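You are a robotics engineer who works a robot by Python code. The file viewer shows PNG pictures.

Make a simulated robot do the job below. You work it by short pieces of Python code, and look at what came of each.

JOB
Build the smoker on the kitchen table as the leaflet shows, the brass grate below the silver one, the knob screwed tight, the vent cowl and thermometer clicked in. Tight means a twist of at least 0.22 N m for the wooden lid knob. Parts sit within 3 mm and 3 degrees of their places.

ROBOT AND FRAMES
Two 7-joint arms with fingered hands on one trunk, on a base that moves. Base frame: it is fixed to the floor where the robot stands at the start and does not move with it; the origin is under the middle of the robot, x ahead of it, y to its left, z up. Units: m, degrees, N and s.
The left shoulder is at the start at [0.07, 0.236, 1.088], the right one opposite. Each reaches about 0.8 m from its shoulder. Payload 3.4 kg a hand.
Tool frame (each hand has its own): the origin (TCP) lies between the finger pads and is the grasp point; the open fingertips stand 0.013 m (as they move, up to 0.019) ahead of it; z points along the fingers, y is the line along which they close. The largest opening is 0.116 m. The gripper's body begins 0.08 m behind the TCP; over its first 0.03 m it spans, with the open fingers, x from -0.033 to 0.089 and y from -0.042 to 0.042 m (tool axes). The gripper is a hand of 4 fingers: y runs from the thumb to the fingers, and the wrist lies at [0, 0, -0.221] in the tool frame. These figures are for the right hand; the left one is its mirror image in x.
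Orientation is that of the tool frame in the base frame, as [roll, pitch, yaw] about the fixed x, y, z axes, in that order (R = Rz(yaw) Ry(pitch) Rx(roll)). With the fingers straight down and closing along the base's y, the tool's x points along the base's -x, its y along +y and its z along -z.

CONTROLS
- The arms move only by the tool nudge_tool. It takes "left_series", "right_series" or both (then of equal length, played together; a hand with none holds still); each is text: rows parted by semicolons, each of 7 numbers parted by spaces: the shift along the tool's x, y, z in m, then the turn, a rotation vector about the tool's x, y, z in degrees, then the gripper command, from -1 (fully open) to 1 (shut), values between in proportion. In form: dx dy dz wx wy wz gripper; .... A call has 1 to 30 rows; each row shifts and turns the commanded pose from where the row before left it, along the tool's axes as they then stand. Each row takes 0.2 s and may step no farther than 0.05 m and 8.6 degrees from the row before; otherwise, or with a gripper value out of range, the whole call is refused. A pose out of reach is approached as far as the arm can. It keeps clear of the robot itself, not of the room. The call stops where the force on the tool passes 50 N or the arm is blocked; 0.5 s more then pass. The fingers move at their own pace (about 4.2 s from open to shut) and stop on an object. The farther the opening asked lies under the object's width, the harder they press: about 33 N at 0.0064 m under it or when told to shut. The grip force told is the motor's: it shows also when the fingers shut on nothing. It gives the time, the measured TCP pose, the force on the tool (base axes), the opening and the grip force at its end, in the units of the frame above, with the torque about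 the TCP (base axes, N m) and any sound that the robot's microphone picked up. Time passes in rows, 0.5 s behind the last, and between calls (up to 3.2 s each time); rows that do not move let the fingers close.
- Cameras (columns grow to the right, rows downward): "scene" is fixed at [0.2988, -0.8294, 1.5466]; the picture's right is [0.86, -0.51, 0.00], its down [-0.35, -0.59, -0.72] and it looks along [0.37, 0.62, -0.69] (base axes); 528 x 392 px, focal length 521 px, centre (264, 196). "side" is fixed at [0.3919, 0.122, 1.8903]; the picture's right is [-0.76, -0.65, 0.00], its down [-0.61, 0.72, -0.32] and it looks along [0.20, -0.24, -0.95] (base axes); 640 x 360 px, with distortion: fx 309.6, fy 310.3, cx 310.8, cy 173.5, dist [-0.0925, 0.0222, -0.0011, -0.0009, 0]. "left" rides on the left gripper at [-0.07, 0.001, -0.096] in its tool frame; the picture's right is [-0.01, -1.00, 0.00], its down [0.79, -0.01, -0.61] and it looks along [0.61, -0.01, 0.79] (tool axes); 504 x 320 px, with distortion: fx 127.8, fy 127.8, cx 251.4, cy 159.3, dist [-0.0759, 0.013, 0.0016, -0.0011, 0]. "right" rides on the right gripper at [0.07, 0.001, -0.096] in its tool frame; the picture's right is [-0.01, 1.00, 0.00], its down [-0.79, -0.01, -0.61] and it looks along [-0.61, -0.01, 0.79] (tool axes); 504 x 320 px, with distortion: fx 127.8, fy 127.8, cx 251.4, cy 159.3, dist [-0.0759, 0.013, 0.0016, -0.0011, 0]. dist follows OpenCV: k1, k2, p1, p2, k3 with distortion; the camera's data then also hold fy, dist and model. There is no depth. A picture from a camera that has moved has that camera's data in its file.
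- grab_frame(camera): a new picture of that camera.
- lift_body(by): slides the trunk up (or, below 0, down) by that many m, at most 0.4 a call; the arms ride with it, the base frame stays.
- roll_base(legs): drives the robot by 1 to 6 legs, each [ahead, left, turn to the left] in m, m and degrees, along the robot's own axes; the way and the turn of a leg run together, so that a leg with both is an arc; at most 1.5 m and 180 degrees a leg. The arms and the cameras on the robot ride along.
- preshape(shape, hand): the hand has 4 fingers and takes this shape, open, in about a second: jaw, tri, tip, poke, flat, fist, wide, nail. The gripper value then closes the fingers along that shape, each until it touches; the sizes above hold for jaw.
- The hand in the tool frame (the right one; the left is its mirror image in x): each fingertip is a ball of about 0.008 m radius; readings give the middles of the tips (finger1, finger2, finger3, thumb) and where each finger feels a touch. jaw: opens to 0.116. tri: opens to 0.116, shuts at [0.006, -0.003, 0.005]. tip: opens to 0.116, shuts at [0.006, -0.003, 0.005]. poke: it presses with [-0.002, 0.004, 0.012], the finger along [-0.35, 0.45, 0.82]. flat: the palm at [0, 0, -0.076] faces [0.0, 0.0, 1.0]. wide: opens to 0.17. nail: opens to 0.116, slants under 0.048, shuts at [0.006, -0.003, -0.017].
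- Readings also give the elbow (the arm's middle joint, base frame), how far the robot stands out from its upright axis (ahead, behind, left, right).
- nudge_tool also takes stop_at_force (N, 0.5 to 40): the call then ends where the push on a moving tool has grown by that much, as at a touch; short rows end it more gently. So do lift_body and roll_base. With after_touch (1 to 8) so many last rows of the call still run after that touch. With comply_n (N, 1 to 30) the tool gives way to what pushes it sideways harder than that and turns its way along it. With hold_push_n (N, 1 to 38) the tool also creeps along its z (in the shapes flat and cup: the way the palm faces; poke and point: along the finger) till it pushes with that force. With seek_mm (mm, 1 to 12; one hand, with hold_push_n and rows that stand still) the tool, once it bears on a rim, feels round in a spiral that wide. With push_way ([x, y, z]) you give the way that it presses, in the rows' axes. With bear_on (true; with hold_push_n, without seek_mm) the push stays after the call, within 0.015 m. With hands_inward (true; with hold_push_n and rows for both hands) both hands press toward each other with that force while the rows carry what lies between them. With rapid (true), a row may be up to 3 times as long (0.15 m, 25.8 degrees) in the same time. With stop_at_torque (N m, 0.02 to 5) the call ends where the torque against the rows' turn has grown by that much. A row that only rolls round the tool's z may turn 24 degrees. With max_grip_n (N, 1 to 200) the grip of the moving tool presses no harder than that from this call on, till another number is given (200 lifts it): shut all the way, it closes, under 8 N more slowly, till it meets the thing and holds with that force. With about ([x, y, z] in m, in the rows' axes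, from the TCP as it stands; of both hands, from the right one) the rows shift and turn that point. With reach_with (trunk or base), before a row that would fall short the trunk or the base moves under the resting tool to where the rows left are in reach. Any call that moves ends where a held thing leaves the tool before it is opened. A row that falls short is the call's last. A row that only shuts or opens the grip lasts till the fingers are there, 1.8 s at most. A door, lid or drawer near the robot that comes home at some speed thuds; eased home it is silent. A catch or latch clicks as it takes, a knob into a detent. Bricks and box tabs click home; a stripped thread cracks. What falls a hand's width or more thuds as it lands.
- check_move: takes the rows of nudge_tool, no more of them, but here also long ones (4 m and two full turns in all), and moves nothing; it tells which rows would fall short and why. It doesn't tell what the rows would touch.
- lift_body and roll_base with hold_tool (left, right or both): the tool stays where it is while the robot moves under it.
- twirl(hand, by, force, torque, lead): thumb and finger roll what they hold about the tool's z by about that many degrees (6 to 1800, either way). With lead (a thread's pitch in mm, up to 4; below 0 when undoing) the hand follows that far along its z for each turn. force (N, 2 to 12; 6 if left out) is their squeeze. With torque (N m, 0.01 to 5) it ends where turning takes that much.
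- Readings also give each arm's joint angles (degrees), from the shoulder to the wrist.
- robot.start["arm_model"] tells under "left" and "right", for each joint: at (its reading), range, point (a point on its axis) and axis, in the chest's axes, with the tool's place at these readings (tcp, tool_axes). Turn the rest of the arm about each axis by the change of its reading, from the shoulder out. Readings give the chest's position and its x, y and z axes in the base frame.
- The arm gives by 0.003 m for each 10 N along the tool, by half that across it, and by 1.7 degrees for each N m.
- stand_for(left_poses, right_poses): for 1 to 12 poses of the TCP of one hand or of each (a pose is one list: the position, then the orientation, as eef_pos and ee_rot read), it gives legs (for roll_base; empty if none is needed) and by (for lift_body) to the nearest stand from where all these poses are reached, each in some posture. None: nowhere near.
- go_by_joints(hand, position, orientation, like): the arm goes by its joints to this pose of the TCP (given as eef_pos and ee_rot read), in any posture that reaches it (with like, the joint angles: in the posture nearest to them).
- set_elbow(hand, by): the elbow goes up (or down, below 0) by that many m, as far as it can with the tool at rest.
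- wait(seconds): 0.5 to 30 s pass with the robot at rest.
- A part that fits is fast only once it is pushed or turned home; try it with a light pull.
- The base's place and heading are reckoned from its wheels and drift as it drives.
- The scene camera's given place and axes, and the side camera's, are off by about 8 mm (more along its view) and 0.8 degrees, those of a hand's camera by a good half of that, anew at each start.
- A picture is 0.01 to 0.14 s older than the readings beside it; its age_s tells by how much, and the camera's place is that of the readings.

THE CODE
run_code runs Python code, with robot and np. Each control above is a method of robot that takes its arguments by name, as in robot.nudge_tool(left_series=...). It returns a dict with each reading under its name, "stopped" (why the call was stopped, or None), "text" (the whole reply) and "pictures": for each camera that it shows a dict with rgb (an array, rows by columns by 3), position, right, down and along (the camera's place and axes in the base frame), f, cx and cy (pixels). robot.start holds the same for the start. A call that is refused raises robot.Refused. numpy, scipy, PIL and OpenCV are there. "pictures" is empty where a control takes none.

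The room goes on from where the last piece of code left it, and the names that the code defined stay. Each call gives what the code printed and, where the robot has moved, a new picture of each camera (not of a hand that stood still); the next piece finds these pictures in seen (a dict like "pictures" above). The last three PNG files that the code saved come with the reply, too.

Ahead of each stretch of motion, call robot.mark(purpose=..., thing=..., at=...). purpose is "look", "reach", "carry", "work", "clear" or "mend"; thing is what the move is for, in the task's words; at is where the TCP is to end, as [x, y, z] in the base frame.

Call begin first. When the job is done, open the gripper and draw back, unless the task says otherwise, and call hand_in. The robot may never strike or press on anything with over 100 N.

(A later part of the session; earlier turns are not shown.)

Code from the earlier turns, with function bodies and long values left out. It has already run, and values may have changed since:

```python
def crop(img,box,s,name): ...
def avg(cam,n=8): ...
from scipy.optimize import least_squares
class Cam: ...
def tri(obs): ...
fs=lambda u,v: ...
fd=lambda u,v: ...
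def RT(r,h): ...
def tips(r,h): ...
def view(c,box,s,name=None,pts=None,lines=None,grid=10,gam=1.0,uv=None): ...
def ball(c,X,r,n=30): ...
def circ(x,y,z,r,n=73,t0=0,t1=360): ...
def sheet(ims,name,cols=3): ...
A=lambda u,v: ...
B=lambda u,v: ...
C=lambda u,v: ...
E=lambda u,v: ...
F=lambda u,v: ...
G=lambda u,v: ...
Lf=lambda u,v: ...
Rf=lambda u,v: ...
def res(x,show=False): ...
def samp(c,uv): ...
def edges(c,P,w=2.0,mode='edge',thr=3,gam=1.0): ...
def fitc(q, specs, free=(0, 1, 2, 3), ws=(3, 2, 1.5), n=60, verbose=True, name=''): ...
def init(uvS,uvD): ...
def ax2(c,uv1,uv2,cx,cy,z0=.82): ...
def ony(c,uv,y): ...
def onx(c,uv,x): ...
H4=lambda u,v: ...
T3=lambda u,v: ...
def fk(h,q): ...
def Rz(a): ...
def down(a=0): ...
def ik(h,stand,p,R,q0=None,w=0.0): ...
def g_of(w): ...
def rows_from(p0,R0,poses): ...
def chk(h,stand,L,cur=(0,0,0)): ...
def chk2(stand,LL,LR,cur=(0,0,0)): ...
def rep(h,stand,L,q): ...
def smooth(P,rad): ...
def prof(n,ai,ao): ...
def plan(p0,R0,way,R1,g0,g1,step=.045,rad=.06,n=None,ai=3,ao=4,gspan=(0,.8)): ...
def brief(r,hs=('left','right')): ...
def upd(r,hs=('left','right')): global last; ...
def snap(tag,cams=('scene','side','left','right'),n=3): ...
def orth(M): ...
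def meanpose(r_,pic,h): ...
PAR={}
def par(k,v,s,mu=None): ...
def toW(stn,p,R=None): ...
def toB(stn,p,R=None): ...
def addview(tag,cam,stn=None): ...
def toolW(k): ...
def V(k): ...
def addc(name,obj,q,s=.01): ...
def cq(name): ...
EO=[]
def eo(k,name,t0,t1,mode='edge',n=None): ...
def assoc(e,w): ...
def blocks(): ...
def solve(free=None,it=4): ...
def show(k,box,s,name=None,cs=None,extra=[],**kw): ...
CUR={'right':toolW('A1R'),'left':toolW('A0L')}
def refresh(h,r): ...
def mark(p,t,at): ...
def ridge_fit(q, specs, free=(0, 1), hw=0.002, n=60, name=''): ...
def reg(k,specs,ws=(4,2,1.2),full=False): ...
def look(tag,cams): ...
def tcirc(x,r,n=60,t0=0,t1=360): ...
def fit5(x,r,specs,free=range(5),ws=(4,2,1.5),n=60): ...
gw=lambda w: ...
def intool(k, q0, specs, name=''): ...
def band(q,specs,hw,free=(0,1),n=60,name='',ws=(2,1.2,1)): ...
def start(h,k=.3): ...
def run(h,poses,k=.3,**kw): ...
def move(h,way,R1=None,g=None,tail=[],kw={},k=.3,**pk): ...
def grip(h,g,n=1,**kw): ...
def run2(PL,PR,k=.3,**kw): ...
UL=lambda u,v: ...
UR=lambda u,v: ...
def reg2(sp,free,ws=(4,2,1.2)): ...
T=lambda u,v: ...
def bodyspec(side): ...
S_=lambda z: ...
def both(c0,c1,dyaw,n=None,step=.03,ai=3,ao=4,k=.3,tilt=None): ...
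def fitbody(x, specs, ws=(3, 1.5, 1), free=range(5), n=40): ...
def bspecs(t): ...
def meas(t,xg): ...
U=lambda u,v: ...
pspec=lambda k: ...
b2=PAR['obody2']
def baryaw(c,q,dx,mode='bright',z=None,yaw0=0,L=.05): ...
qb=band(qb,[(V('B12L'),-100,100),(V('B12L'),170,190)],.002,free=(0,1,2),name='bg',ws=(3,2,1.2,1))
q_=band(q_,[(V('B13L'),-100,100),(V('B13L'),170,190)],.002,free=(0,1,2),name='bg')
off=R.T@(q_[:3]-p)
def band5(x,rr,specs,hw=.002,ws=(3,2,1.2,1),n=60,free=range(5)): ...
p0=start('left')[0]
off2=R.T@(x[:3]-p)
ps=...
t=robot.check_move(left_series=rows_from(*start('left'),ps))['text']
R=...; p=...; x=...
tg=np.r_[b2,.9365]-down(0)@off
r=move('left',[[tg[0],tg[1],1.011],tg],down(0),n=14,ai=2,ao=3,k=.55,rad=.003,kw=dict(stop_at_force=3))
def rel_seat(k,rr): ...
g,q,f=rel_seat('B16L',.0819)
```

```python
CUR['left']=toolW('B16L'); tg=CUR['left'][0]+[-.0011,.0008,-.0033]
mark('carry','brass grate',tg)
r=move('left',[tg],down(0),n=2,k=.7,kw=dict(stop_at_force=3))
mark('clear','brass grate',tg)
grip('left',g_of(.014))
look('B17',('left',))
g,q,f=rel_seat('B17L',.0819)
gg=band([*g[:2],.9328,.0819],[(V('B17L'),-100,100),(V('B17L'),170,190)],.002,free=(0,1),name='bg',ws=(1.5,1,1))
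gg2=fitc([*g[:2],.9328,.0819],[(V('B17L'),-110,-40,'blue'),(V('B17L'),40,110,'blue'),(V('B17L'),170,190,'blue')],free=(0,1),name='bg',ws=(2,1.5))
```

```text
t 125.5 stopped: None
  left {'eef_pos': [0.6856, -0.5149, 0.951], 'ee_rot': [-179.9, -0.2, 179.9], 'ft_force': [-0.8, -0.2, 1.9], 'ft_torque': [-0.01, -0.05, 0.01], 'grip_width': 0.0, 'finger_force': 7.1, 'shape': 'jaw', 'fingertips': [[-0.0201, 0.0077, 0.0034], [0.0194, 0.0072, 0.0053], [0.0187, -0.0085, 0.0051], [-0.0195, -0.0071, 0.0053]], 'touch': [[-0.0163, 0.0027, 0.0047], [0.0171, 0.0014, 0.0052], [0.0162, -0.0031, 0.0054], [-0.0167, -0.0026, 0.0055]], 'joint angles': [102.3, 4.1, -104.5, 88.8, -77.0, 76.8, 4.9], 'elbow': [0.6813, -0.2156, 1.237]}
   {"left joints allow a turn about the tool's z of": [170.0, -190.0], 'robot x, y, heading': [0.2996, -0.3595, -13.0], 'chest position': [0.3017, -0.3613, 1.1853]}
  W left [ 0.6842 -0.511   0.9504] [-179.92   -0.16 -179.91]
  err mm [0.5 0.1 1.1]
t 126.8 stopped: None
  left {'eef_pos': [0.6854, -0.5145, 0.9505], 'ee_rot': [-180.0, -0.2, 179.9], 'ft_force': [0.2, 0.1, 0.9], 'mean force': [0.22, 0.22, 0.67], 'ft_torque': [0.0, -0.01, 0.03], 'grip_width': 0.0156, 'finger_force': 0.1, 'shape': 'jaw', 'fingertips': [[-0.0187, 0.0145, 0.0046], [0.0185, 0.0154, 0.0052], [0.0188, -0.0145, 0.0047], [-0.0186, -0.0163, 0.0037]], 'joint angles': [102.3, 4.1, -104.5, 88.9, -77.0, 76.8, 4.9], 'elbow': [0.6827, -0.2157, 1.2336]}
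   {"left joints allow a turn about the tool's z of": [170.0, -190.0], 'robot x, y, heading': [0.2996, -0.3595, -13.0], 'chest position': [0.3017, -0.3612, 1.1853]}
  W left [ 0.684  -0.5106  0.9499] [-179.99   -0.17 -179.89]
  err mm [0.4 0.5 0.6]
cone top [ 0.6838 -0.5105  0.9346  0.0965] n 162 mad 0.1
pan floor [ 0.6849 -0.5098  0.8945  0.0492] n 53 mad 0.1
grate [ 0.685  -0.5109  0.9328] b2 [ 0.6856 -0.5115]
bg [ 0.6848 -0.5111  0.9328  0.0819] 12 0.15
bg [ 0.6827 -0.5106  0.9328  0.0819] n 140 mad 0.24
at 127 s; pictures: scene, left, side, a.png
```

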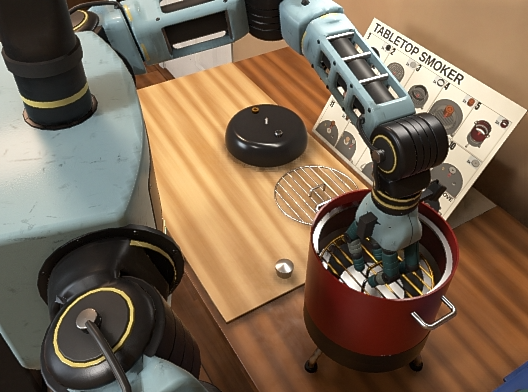

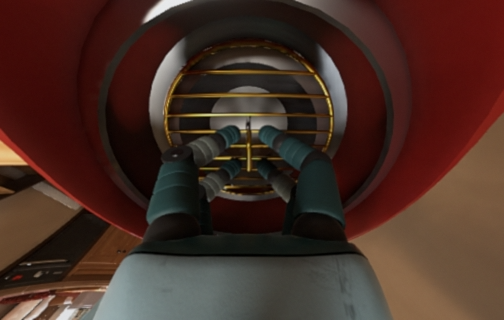

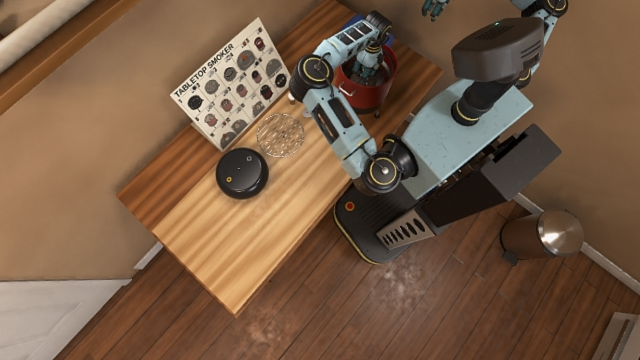

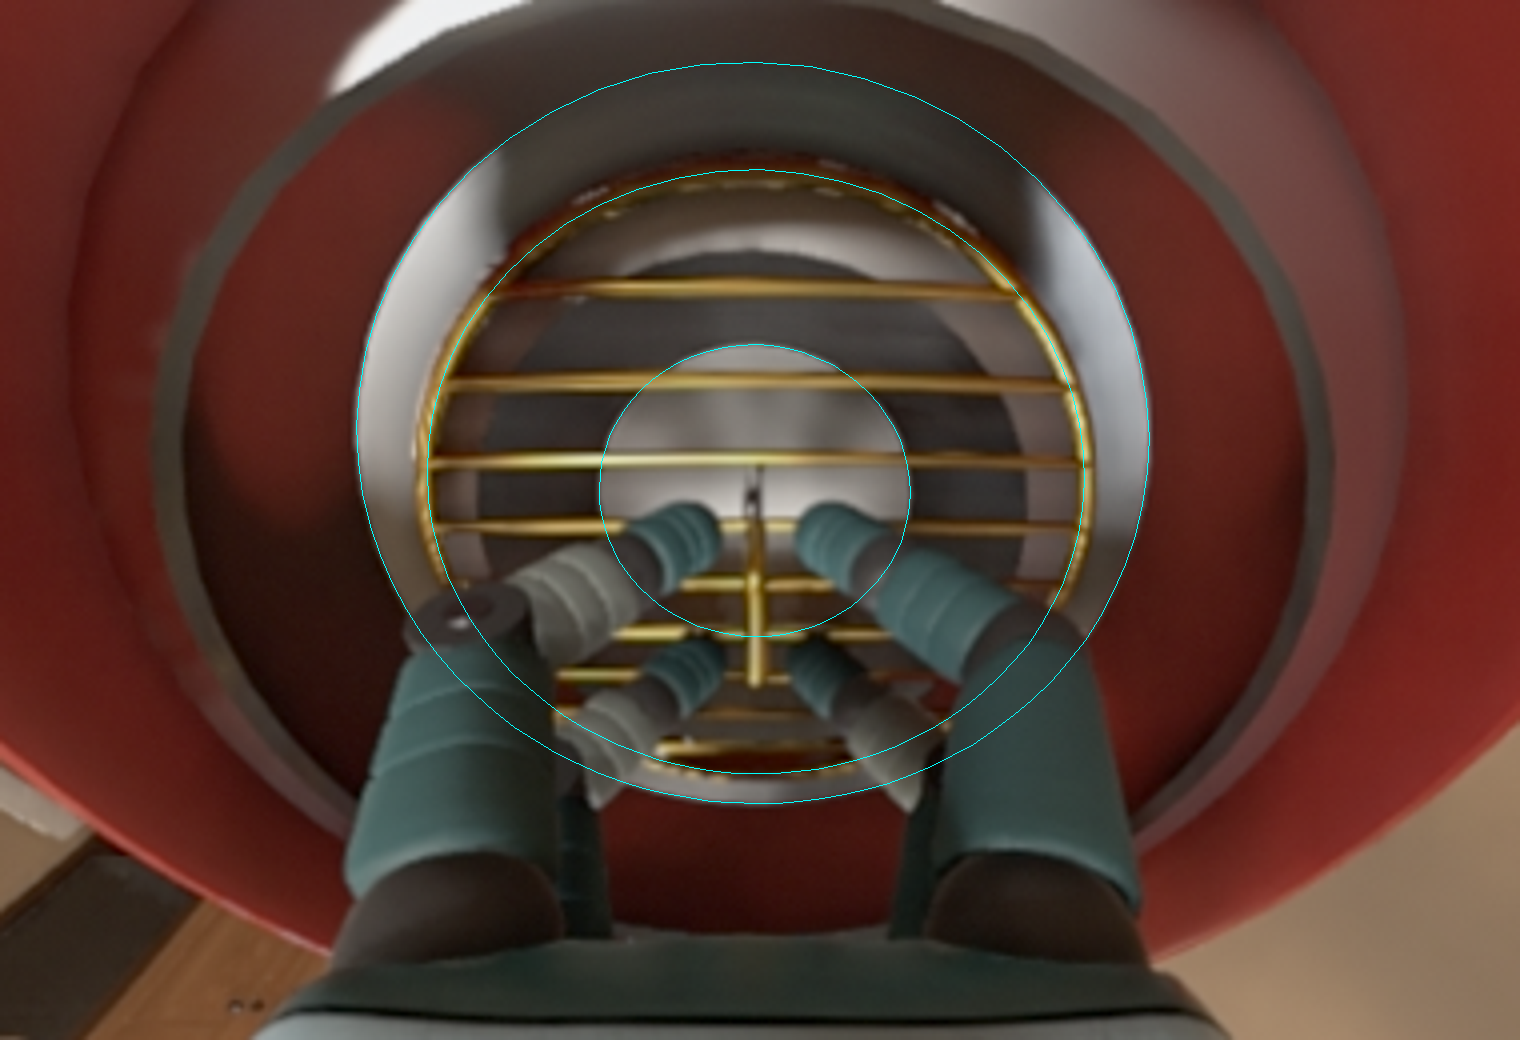

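```python
p0=start('left')[0]; tg=np.array([.821,-.1917,.80])
mark('reach','silver grate',[.821,-.1917,.778])
r=move('left',[[p0[0],p0[1],1.075],[tg[0],tg[1],1.01],tg],down(0),g=g_of(.018),rad=[.05,.13],step=.048,gspan=(.3,.6),ao=7)
look('B18',('scene','side','left'))
qs=band([.822,-.1917,.7605,.0913],[(V('B18L'),-105,105),(V('B18L'),168,192)],.002,free=(0,1,3),name='sg',ws=(2,1.2,1))
qo=fitc([*qs[:3],qs[3]+.002],[(V('B18L'),-105,105,'edge'),(V('B18L'),168,192,'edge')],free=(0,1,3),ws=(1.2,1),name='outer')
show('B18L',(100,0,400,240),4,'a.png',gam=.8,cs=['washer'],extra=[circ(*qs)])
show('B18S',(290,180,480,392),5,'b.png',cs=['body2'],extra=[circ(*b2,.934,.082)],gam=.7)
```

```text
t 130.9 stopped: None
  left {'eef_pos': [0.823, -0.197, 0.8019], 'ee_rot': [-179.8, 0.1, 179.8], 'ft_force': [0.2, -0.5, 0.2], 'ft_torque': [-0.05, -0.04, -0.03], 'grip_width': 0.0179, 'finger_force': 0.0, 'shape': 'jaw', 'fingertips': [[-0.019, 0.0177, 0.0051], [0.0196, 0.0166, 0.0045], [0.0191, -0.0166, 0.0047], [-0.0186, -0.0176, 0.0041]], 'joint angles': [87.0, 53.5, -114.6, 94.8, -94.4, 63.1, -34.0], 'elbow': [0.6447, 0.0129, 1.1622]}
   {"left joints allow a turn about the tool's z of": [130.0, -200.0], 'robot x, y, heading': [0.2996, -0.3595, -13.0], 'chest position': [0.3022, -0.359, 1.1838]}
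  W left [ 0.8211 -0.1917  0.8012] [-179.89    0.08 -179.93]
  err mm [0.1 0.  1.2]
sg [ 0.8222 -0.1918  0.7605  0.0913] 55 0.09
outer [ 0.8215 -0.1912  0.7605  0.0933] n 105 mad 0.19
at 131 s; pictures: scene, left, side, a.png, b.png
```

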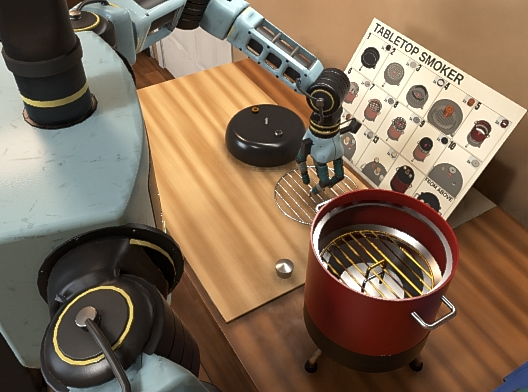

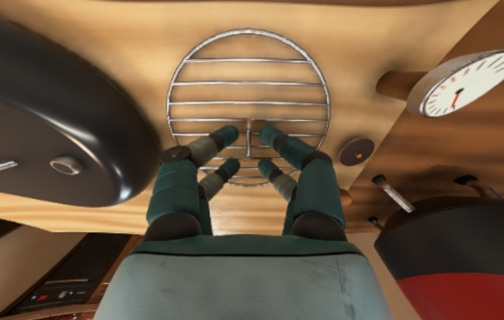

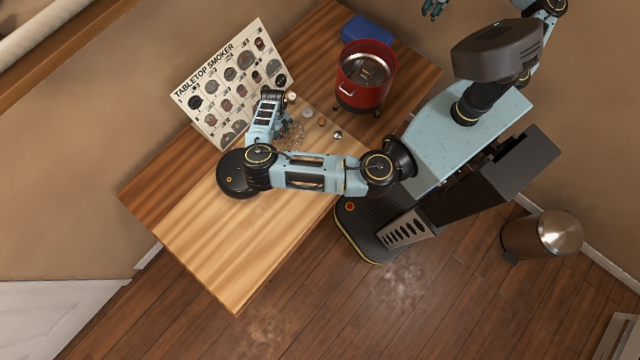

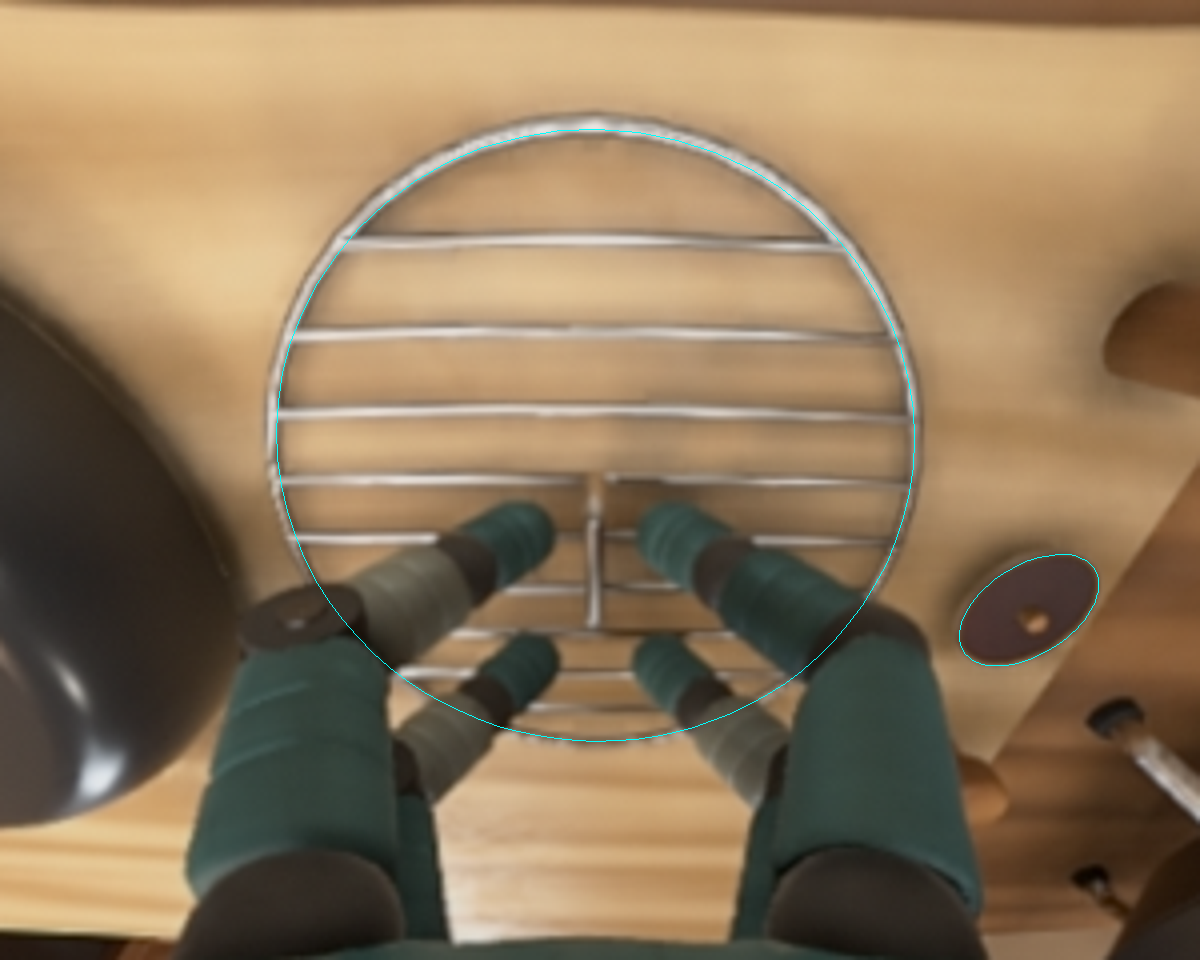

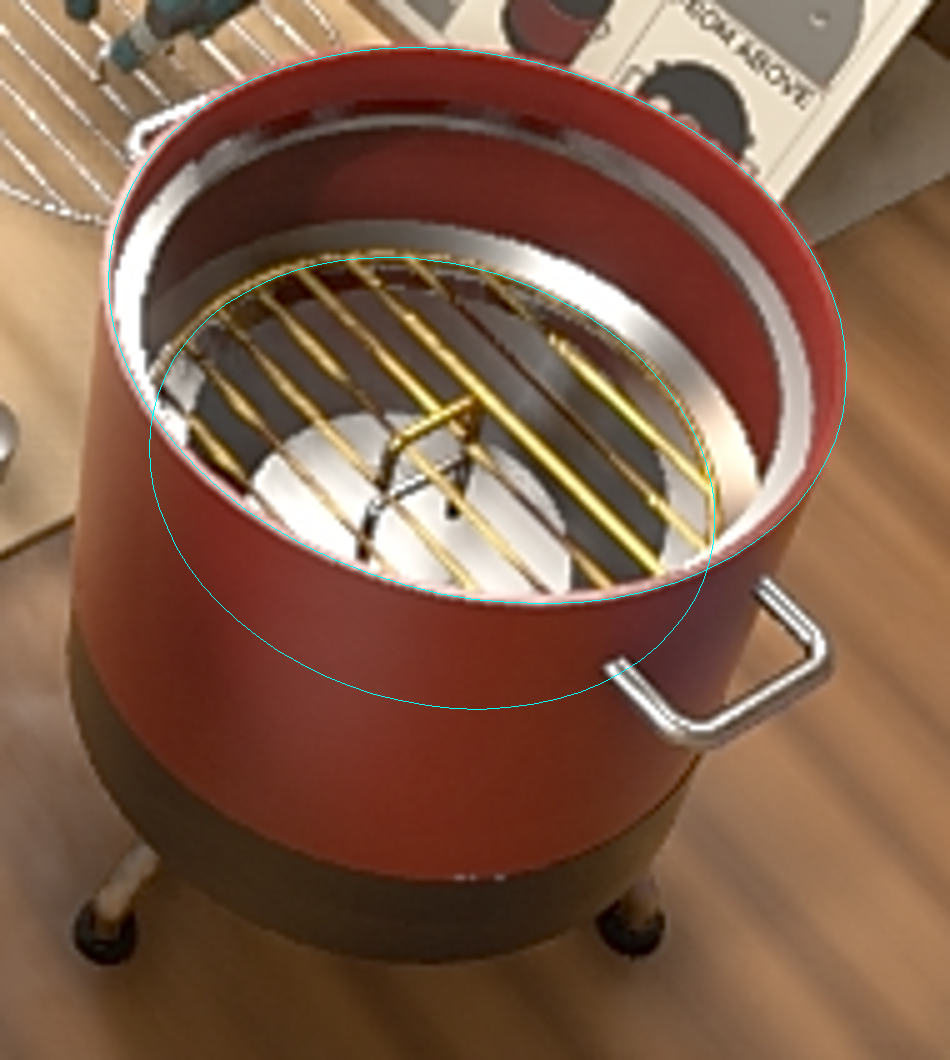

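```python
CUR['left']=toolW('B18L')
tg=np.array([.8213,-.1915,.778])
r=move('left',[tg],down(0),g=g_of(.014),n=4,k=.6,tail=[1.,1.,1.],kw=dict(max_grip_n=7))
look('B19',('left',))
q_=band(qs,[(V('B19L'),-100,100),(V('B19L'),170,190)],.002,free=(0,1,2),name='sg'); p,R=toolW('B19L'); off=R.T@(q_[:3]-p); print(off)
show('B19L',(100,0,400,240),4,'c.png',gam=.8,cs=[],extra=[circ(*q_)])
if r['stopped'] is None and all(r.get('left_touch',[None])) and np.abs(off-[-.001,0,.0175]).max()<.002:
    mark('carry','silver grate',[*b2,1.009])
    p0=start('left')[0]; tg=np.r_[b2,1.02]-down(0)@off
    r=move('left',[[p0[0],p0[1],1.04],[tg[0],tg[1],1.085],tg],down(0),rad=[.13,.04],step=.042,ai=4,ao=7)
    look('B20',('scene','side','left'))
    reg('B20L',[('body2',-60,60),('body2',170,190)])
    p,R=toolW('B20L'); g=p+R@off; print(g,b2)
    show('B20L',(80,0,420,260),4,'a.png',cs=['body2'],extra=[circ(*g,.0913)],gam=.7)
    show('B20S',(290,150,490,340),5,'b.png',cs=['body2'],extra=[circ(*g,.0913)],gam=.7)
```

```text
t 133.8 stopped: None
  left {'eef_pos': [0.8237, -0.196, 0.7773], 'ee_rot': [-179.9, 0.0, 179.8], 'ft_force': [-0.2, -0.3, 0.3], 'mean force': [-0.2, -0.31, 0.31], 'ft_torque': [0.01, 0.03, -0.01], 'grip_width': 0.0006, 'finger_force': 5.3, 'shape': 'jaw', 'fingertips': [[-0.0191, 0.0092, 0.0044], [0.019, 0.0074, 0.0046], [0.0193, -0.0089, 0.0051], [-0.0188, -0.0083, 0.0052]], 'touch': [[-0.019, 0.0023, 0.0043], [0.0158, 0.0028, 0.0054], [0.0164, -0.0015, 0.0056], [-0.0191, -0.0017, 0.0043]], 'joint angles': [84.8, 51.5, -116.5, 91.8, -94.8, 59.6, -34.4], 'elbow': [0.6511, 0.0051, 1.1509]}
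   {"left joints allow a turn about the tool's z of": [130.0, -200.0], 'robot x, y, heading': [0.2996, -0.3595, -13.0], 'chest position': [0.3022, -0.3575, 1.185]}
  W left [ 0.8204 -0.1909  0.777 ] [-179.92   -0.01 -179.96]
  err mm [-0.9  0.6 -1. ]
sg [ 0.8226 -0.1921  0.7603  0.0913] 72 0.06
[-0.0022 -0.0012  0.0166]
t 139.2 stopped: None
  left {'eef_pos': [0.6864, -0.5155, 1.0374], 'ee_rot': [-179.9, 0.1, 179.8], 'ft_force': [-0.6, -0.1, -0.4], 'ft_torque': [0.0, -0.01, 0.03], 'grip_width': 0.0005, 'finger_force': 6.9, 'shape': 'jaw', 'fingertips': [[-0.0191, 0.0092, 0.0044], [0.0189, 0.0063, 0.0041], [0.0188, -0.0067, 0.004], [-0.0195, -0.007, 0.0038]], 'touch': [[-0.0191, 0.0033, 0.0041], [0.0159, 0.0017, 0.0054], [0.0161, -0.002, 0.005], [-0.0191, -0.0024, 0.004]], 'joint angles': [110.6, 5.0, -98.3, 87.0, -69.3, 84.9, 2.9], 'elbow': [0.6728, -0.2069, 1.2786]}
   {"left joints allow a turn about the tool's z of": [170.0, -190.0], 'robot x, y, heading': [0.2996, -0.3595, -13.0], 'chest position': [0.3002, -0.3604, 1.1828]}
  W left [ 0.6849 -0.5108  1.0373] [-179.98    0.12 -179.97]
  err mm [ 1.5 -0.5  0.7]
B20L pose [ 0.6855 -0.5112  1.0382] n [ 0.5981 -0.3778  0.8824 -0.158   0.0062  0.0435]
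[ 0.6877 -0.5124  1.0216] [ 0.6856 -0.5115]
at 139 s; pictures: scene, left, side, c.png, a.png, b.png
```

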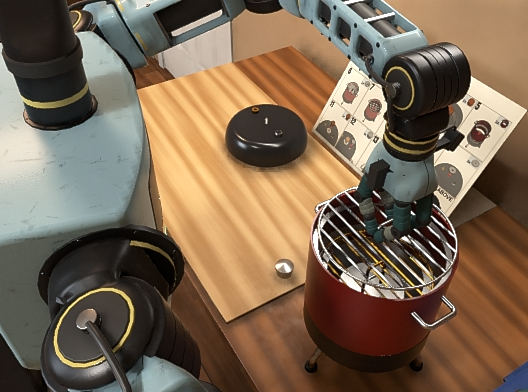

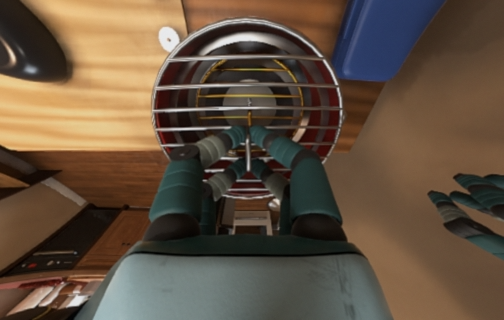

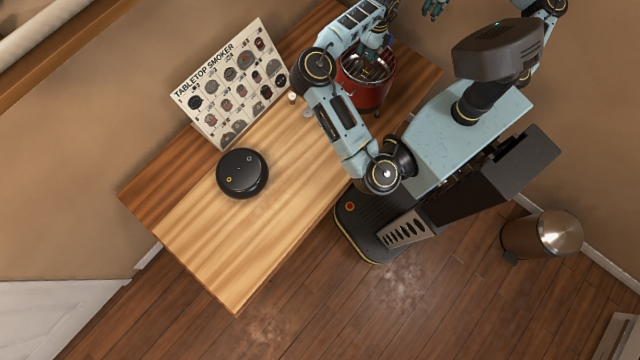

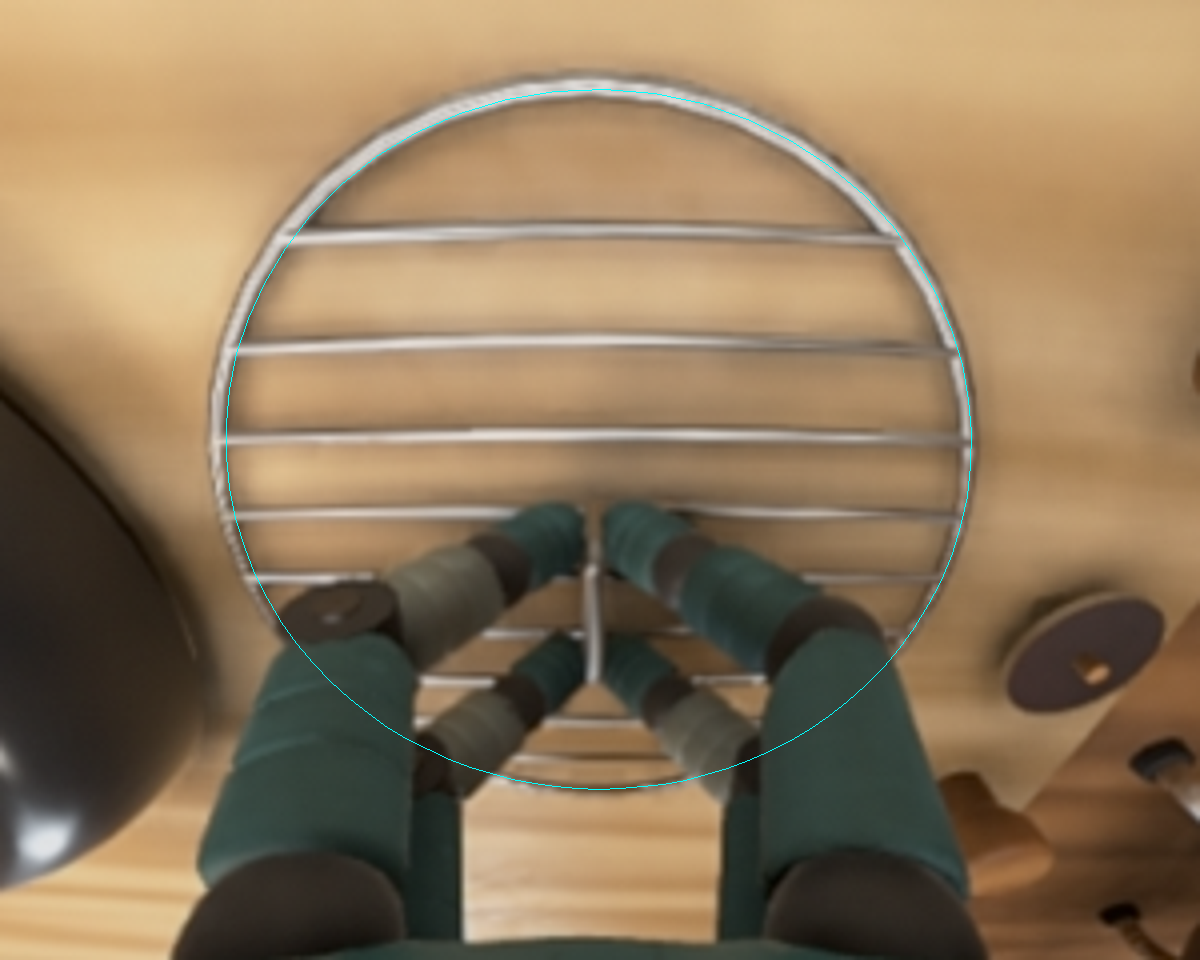

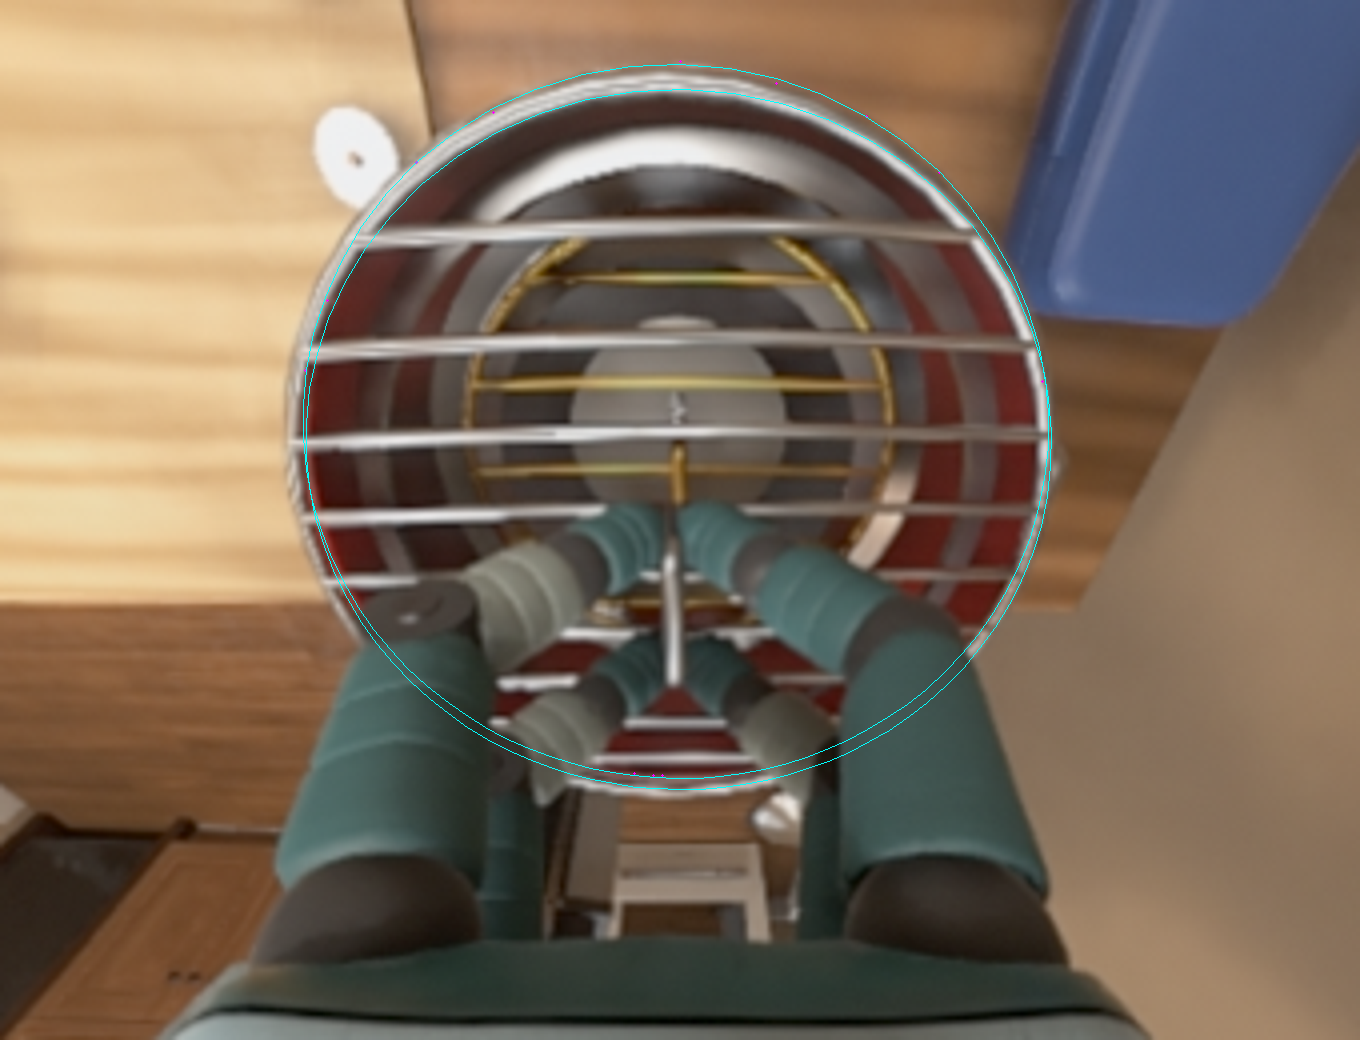

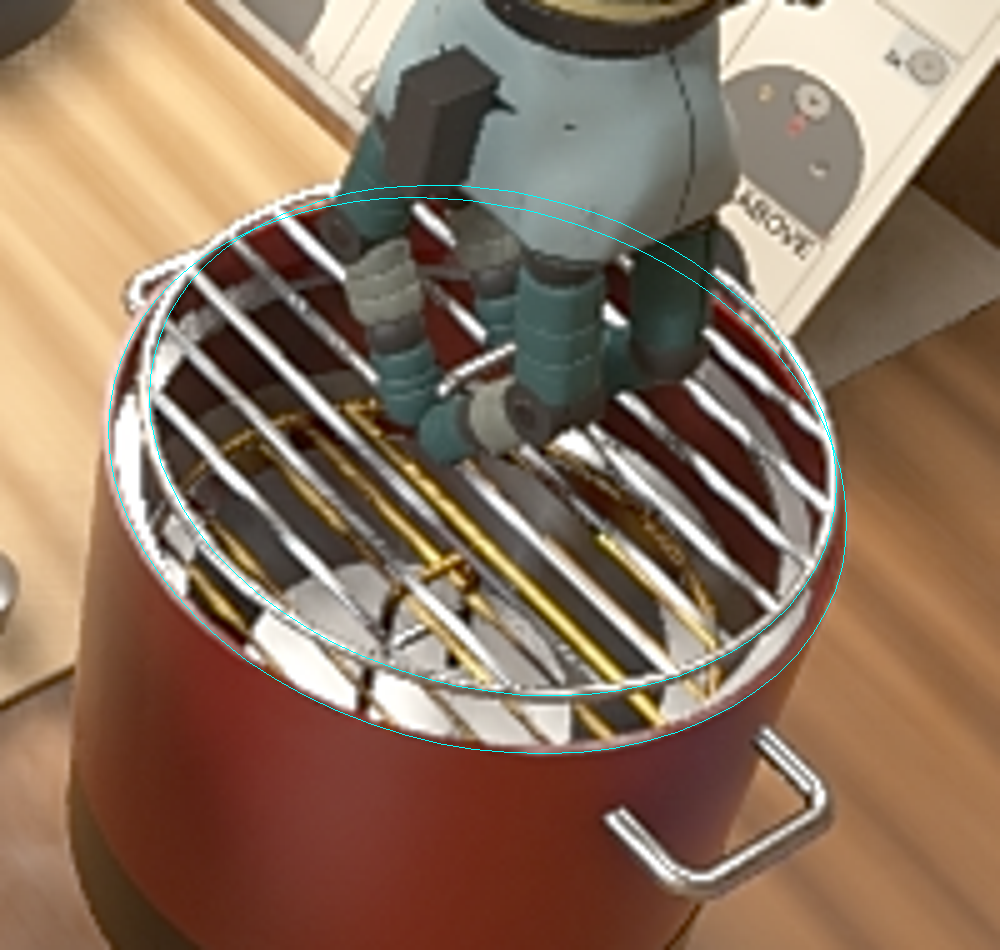

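```python
EO[:]=[e for e in EO if e['k']!='B20L']
off=np.array([-.0022,.0006,.016]); Rs=down(-.7)
tg=np.r_[b2,.9955]-Rs@off+[-.0005,0,0]
mark('carry','silver grate',tg)
r=move('left',[[tg[0],tg[1],1.033],tg],Rs,n=7,ai=2,ao=3,k=.55,rad=.004,kw=dict(stop_at_force=3))
look('B21',('scene','left'))
reg('B21L',[('body2',-110,110),('body2',170,190)])
p,R=toolW('B21L'); g=p+R@off; print(g,b2)
gg=fitc([*g,.0913],[(V('B21L'),-105,105,'bright'),(V('B21L'),170,190,'bright')],free=(0,1,2),name='sg',ws=(2,1.5))
show('B21L',(80,0,420,260),4,'a.png',cs=['body2'],extra=[circ(*g,.0913)],gam=.7)
```

```text
t 141.0 stopped: None
  left {'eef_pos': [0.6838, -0.5176, 1.0105], 'ee_rot': [179.8, 0.0, 179.4], 'ft_force': [0.5, 0.2, -2.3], 'ft_torque': [0.02, 0.02, 0.0], 'grip_width': 0.0006, 'finger_force': 7.5, 'shape': 'jaw', 'fingertips': [[-0.0191, 0.0092, 0.0044], [0.0189, 0.0063, 0.0041], [0.0188, -0.0067, 0.004], [-0.0195, -0.007, 0.0038]], 'touch': [[-0.0188, 0.0027, 0.0038], [0.0165, 0.0017, 0.0046], [0.0162, -0.0025, 0.0054], [-0.0191, -0.0023, 0.0043]], 'joint angles': [108.3, 4.5, -100.2, 88.2, -71.4, 82.3, 3.5], 'elbow': [0.6736, -0.2108, 1.2652]}
   {"left joints allow a turn about the tool's z of": [170.0, -190.0], 'robot x, y, heading': [0.2996, -0.3595, -13.0], 'chest position': [0.3002, -0.3605, 1.1828]}
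  W left [ 0.6826 -0.513   1.0102] [179.87   0.1  179.61]
  err mm [-0.3 -0.9 -1.3]
B21L pose [ 0.6831 -0.5127  1.0105] n [ 0.5069  0.276   0.2248 -0.0433 -0.9552  0.0099]
[ 0.6854 -0.5121  0.9945] [ 0.6856 -0.5115]
sg [ 0.6852 -0.5117  0.9949  0.0913] n 117 mad 0.22
at 141 s; pictures: scene, left, side, a.png
```

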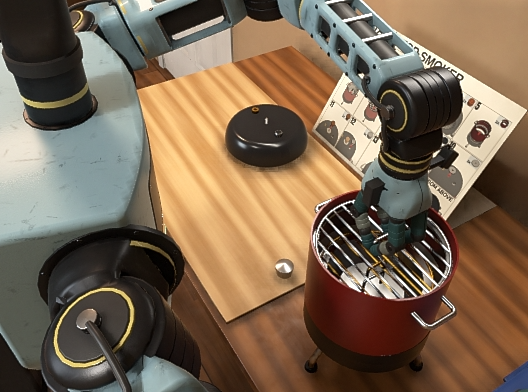

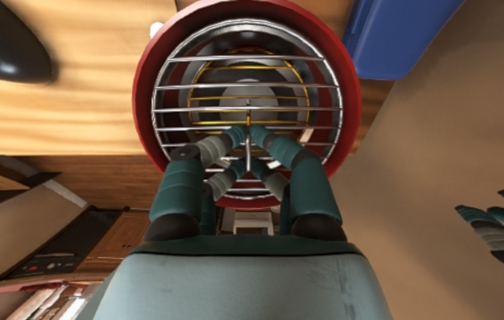

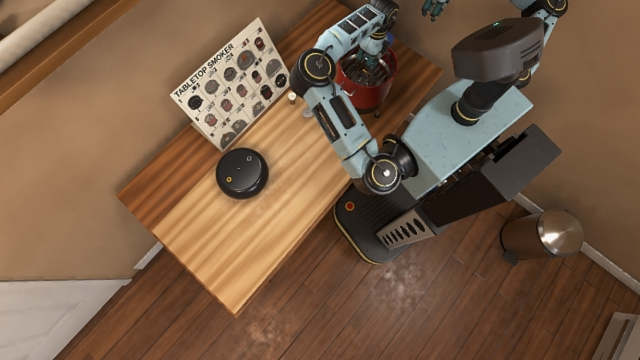

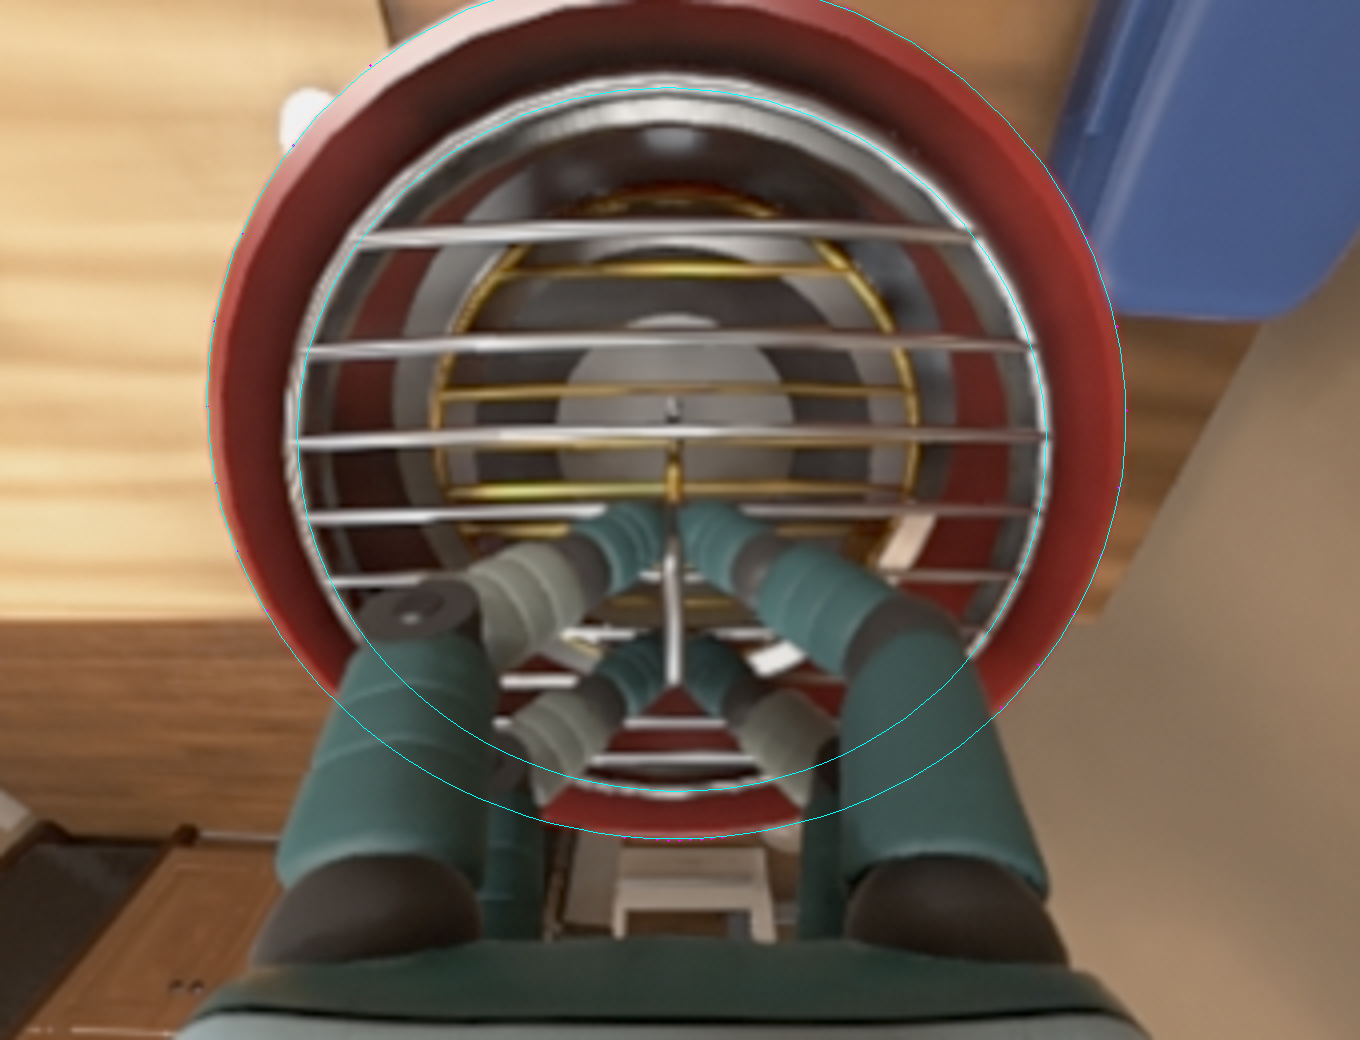

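```python
CUR['left']=toolW('B21L'); tg=CUR['left'][0]+[.0002,.0001,-.006]
mark('carry','silver grate',tg)
r=move('left',[tg],n=4,ai=1,ao=1,k=.7,kw=dict(stop_at_force=2.5))
print('grate z',CUR['left'][0][2]-.0156)
mark('clear','silver grate',CUR['left'][0])
grip('left',g_of(.014))
look('B22',('left',))
reg('B22L',[('body2',-110,110),('body2',170,190)])
gg=fitc([*b2,.9915,.0913],[(V('B22L'),-105,105,'bright'),(V('B22L'),170,190,'bright')],free=(0,1,2),name='sg',ws=(2,1.5))
if np.linalg.norm(gg[:2]-b2)<.0018:
    p0=start('left')[0]; sd=PAR['pstud']; tg=np.array([sd[0]-.020,sd[1],.852])
    mark('reach','lid',[tg[0],tg[1],.828])
    r=move('left',[[p0[0],p0[1],1.065],[tg[0],tg[1],.98],tg],down(0),g=g_of(.02),rad=[.04,.1],step=.048,gspan=(.3,.6),ao=7)
    look('B23',('scene','side','left'))
    addc('bs','bs',[*PAR['pbs'],.0083],s=.0002); addc('vs','vs',[*PAR['pvs'],.0086],s=.0002); addc('bsi','bs',[*PAR['pbs'],.0038],s=.0002); addc('vsi','vs',[*PAR['pvs'],.0056],s=.0002)
    show('B23L',(170,60,330,200),8,'a.png',gam=.8,cs=['bs','vs','bsi','vsi'],extra=[circ(*sd,.003),circ(sd[0],sd[1],.8147,.003)],grid=10)
    show('B23S',(290,180,480,392),5,'b.png',cs=['body2'],extra=[circ(*b2,gg[2],.0913)],gam=.7)
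```

```text
t 142.3 stopped: stopped in row 4 (left hand): the force on the tool changed by as much as was asked; the commanded pose now lies on the row's line, as far along as the tool got
  left {'eef_pos': [0.6848, -0.5178, 1.0091], 'ee_rot': [179.8, -0.1, 179.4], 'ft_force': [-0.3, -0.1, -0.7], 'ft_torque': [0.0, 0.01, -0.01], 'grip_width': 0.0007, 'finger_force': 6.6, 'shape': 'jaw', 'fingertips': [[-0.0191, 0.0092, 0.0044], [0.0189, 0.0063, 0.0041], [0.0188, -0.0067, 0.004], [-0.0195, -0.007, 0.0038]], 'touch': [[-0.0185, 0.0026, 0.0033], [0.0167, 0.0017, 0.0049], [0.0155, -0.0024, 0.0048], [-0.0188, -0.0022, 0.0039]], 'joint angles': [108.1, 4.6, -100.3, 88.1, -71.6, 82.1, 3.4], 'elbow': [0.6769, -0.2105, 1.2635]}
   {"left joints allow a turn about the tool's z of": [170.0, -190.0], 'robot x, y, heading': [0.2996, -0.3595, -13.0], 'chest position': [0.3002, -0.3606, 1.1827], 'stopped in row 4 (left hand)': "the force on the tool changed by as much as was asked; the commanded pose now lies on the row's line, as far along as the tool got"}
  W left [ 0.6839 -0.5124  1.0086] [179.84  -0.01 179.58]
  err mm [0.5 0.2 4.1]
grate z 0.992955910220639
t 143.4 stopped: None
  left {'eef_pos': [0.6832, -0.5173, 1.0089], 'ee_rot': [179.8, 0.0, 179.4], 'ft_force': [-0.4, 0.2, 0.0], 'mean force': [0.06, 0.04, -0.54], 'ft_torque': [0.0, -0.02, -0.03], 'grip_width': 0.0142, 'finger_force': 0.0, 'shape': 'jaw', 'fingertips': [[-0.0193, 0.0151, 0.0055], [0.0185, 0.0155, 0.0044], [0.0196, -0.0147, 0.0049], [-0.0193, -0.0148, 0.0047]], 'joint angles': [108.1, 4.5, -100.3, 88.2, -71.6, 82.1, 3.6], 'elbow': [0.6722, -0.2143, 1.2655]}
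   {"left joints allow a turn about the tool's z of": [170.0, -190.0], 'robot x, y, heading': [0.2996, -0.3595, -13.0], 'chest position': [0.3001, -0.3604, 1.1828]}
  W left [ 0.6817 -0.5125  1.0085] [179.84  -0.02 179.59]
  err mm [-2.2 -0.1 -0. ]
B22L pose [ 0.6832 -0.5129  1.0085] n [ 1.4649 -0.3751 -0.0124 -0.1363 -1.1132 -0.0022]
sg [ 0.6853 -0.5126  0.9923  0.0913] n 112 mad 0.17
t 147.8 stopped: None
  left {'eef_pos': [0.8057, 0.0171, 0.8486], 'ee_rot': [179.9, 0.0, 179.4], 'ft_force': [-0.1, -0.5, 0.4], 'ft_torque': [0.02, 0.0, 0.0], 'grip_width': 0.019, 'finger_force': 0.0, 'shape': 'jaw', 'fingertips': [[-0.0191, 0.0178, 0.006], [0.0187, 0.0182, 0.0054], [0.0188, -0.0179, 0.0048], [-0.0186, -0.0174, 0.0056]], 'joint angles': [93.9, 85.3, -113.7, 95.7, -91.7, 70.1, -66.6], 'elbow': [0.5313, 0.1039, 1.1731]}
   {"left joints allow a turn about the tool's z of": [100.0, -230.0], 'robot x, y, heading': [0.2996, -0.3595, -13.0], 'chest position': [0.3009, -0.3585, 1.1835]}
  W left [0.8026 0.0222 0.8489] [179.96   0.05 179.59]
  err mm [ 1.   0.9 -3.1]
at 148 s; pictures: scene, left, side, a.png, b.png
```

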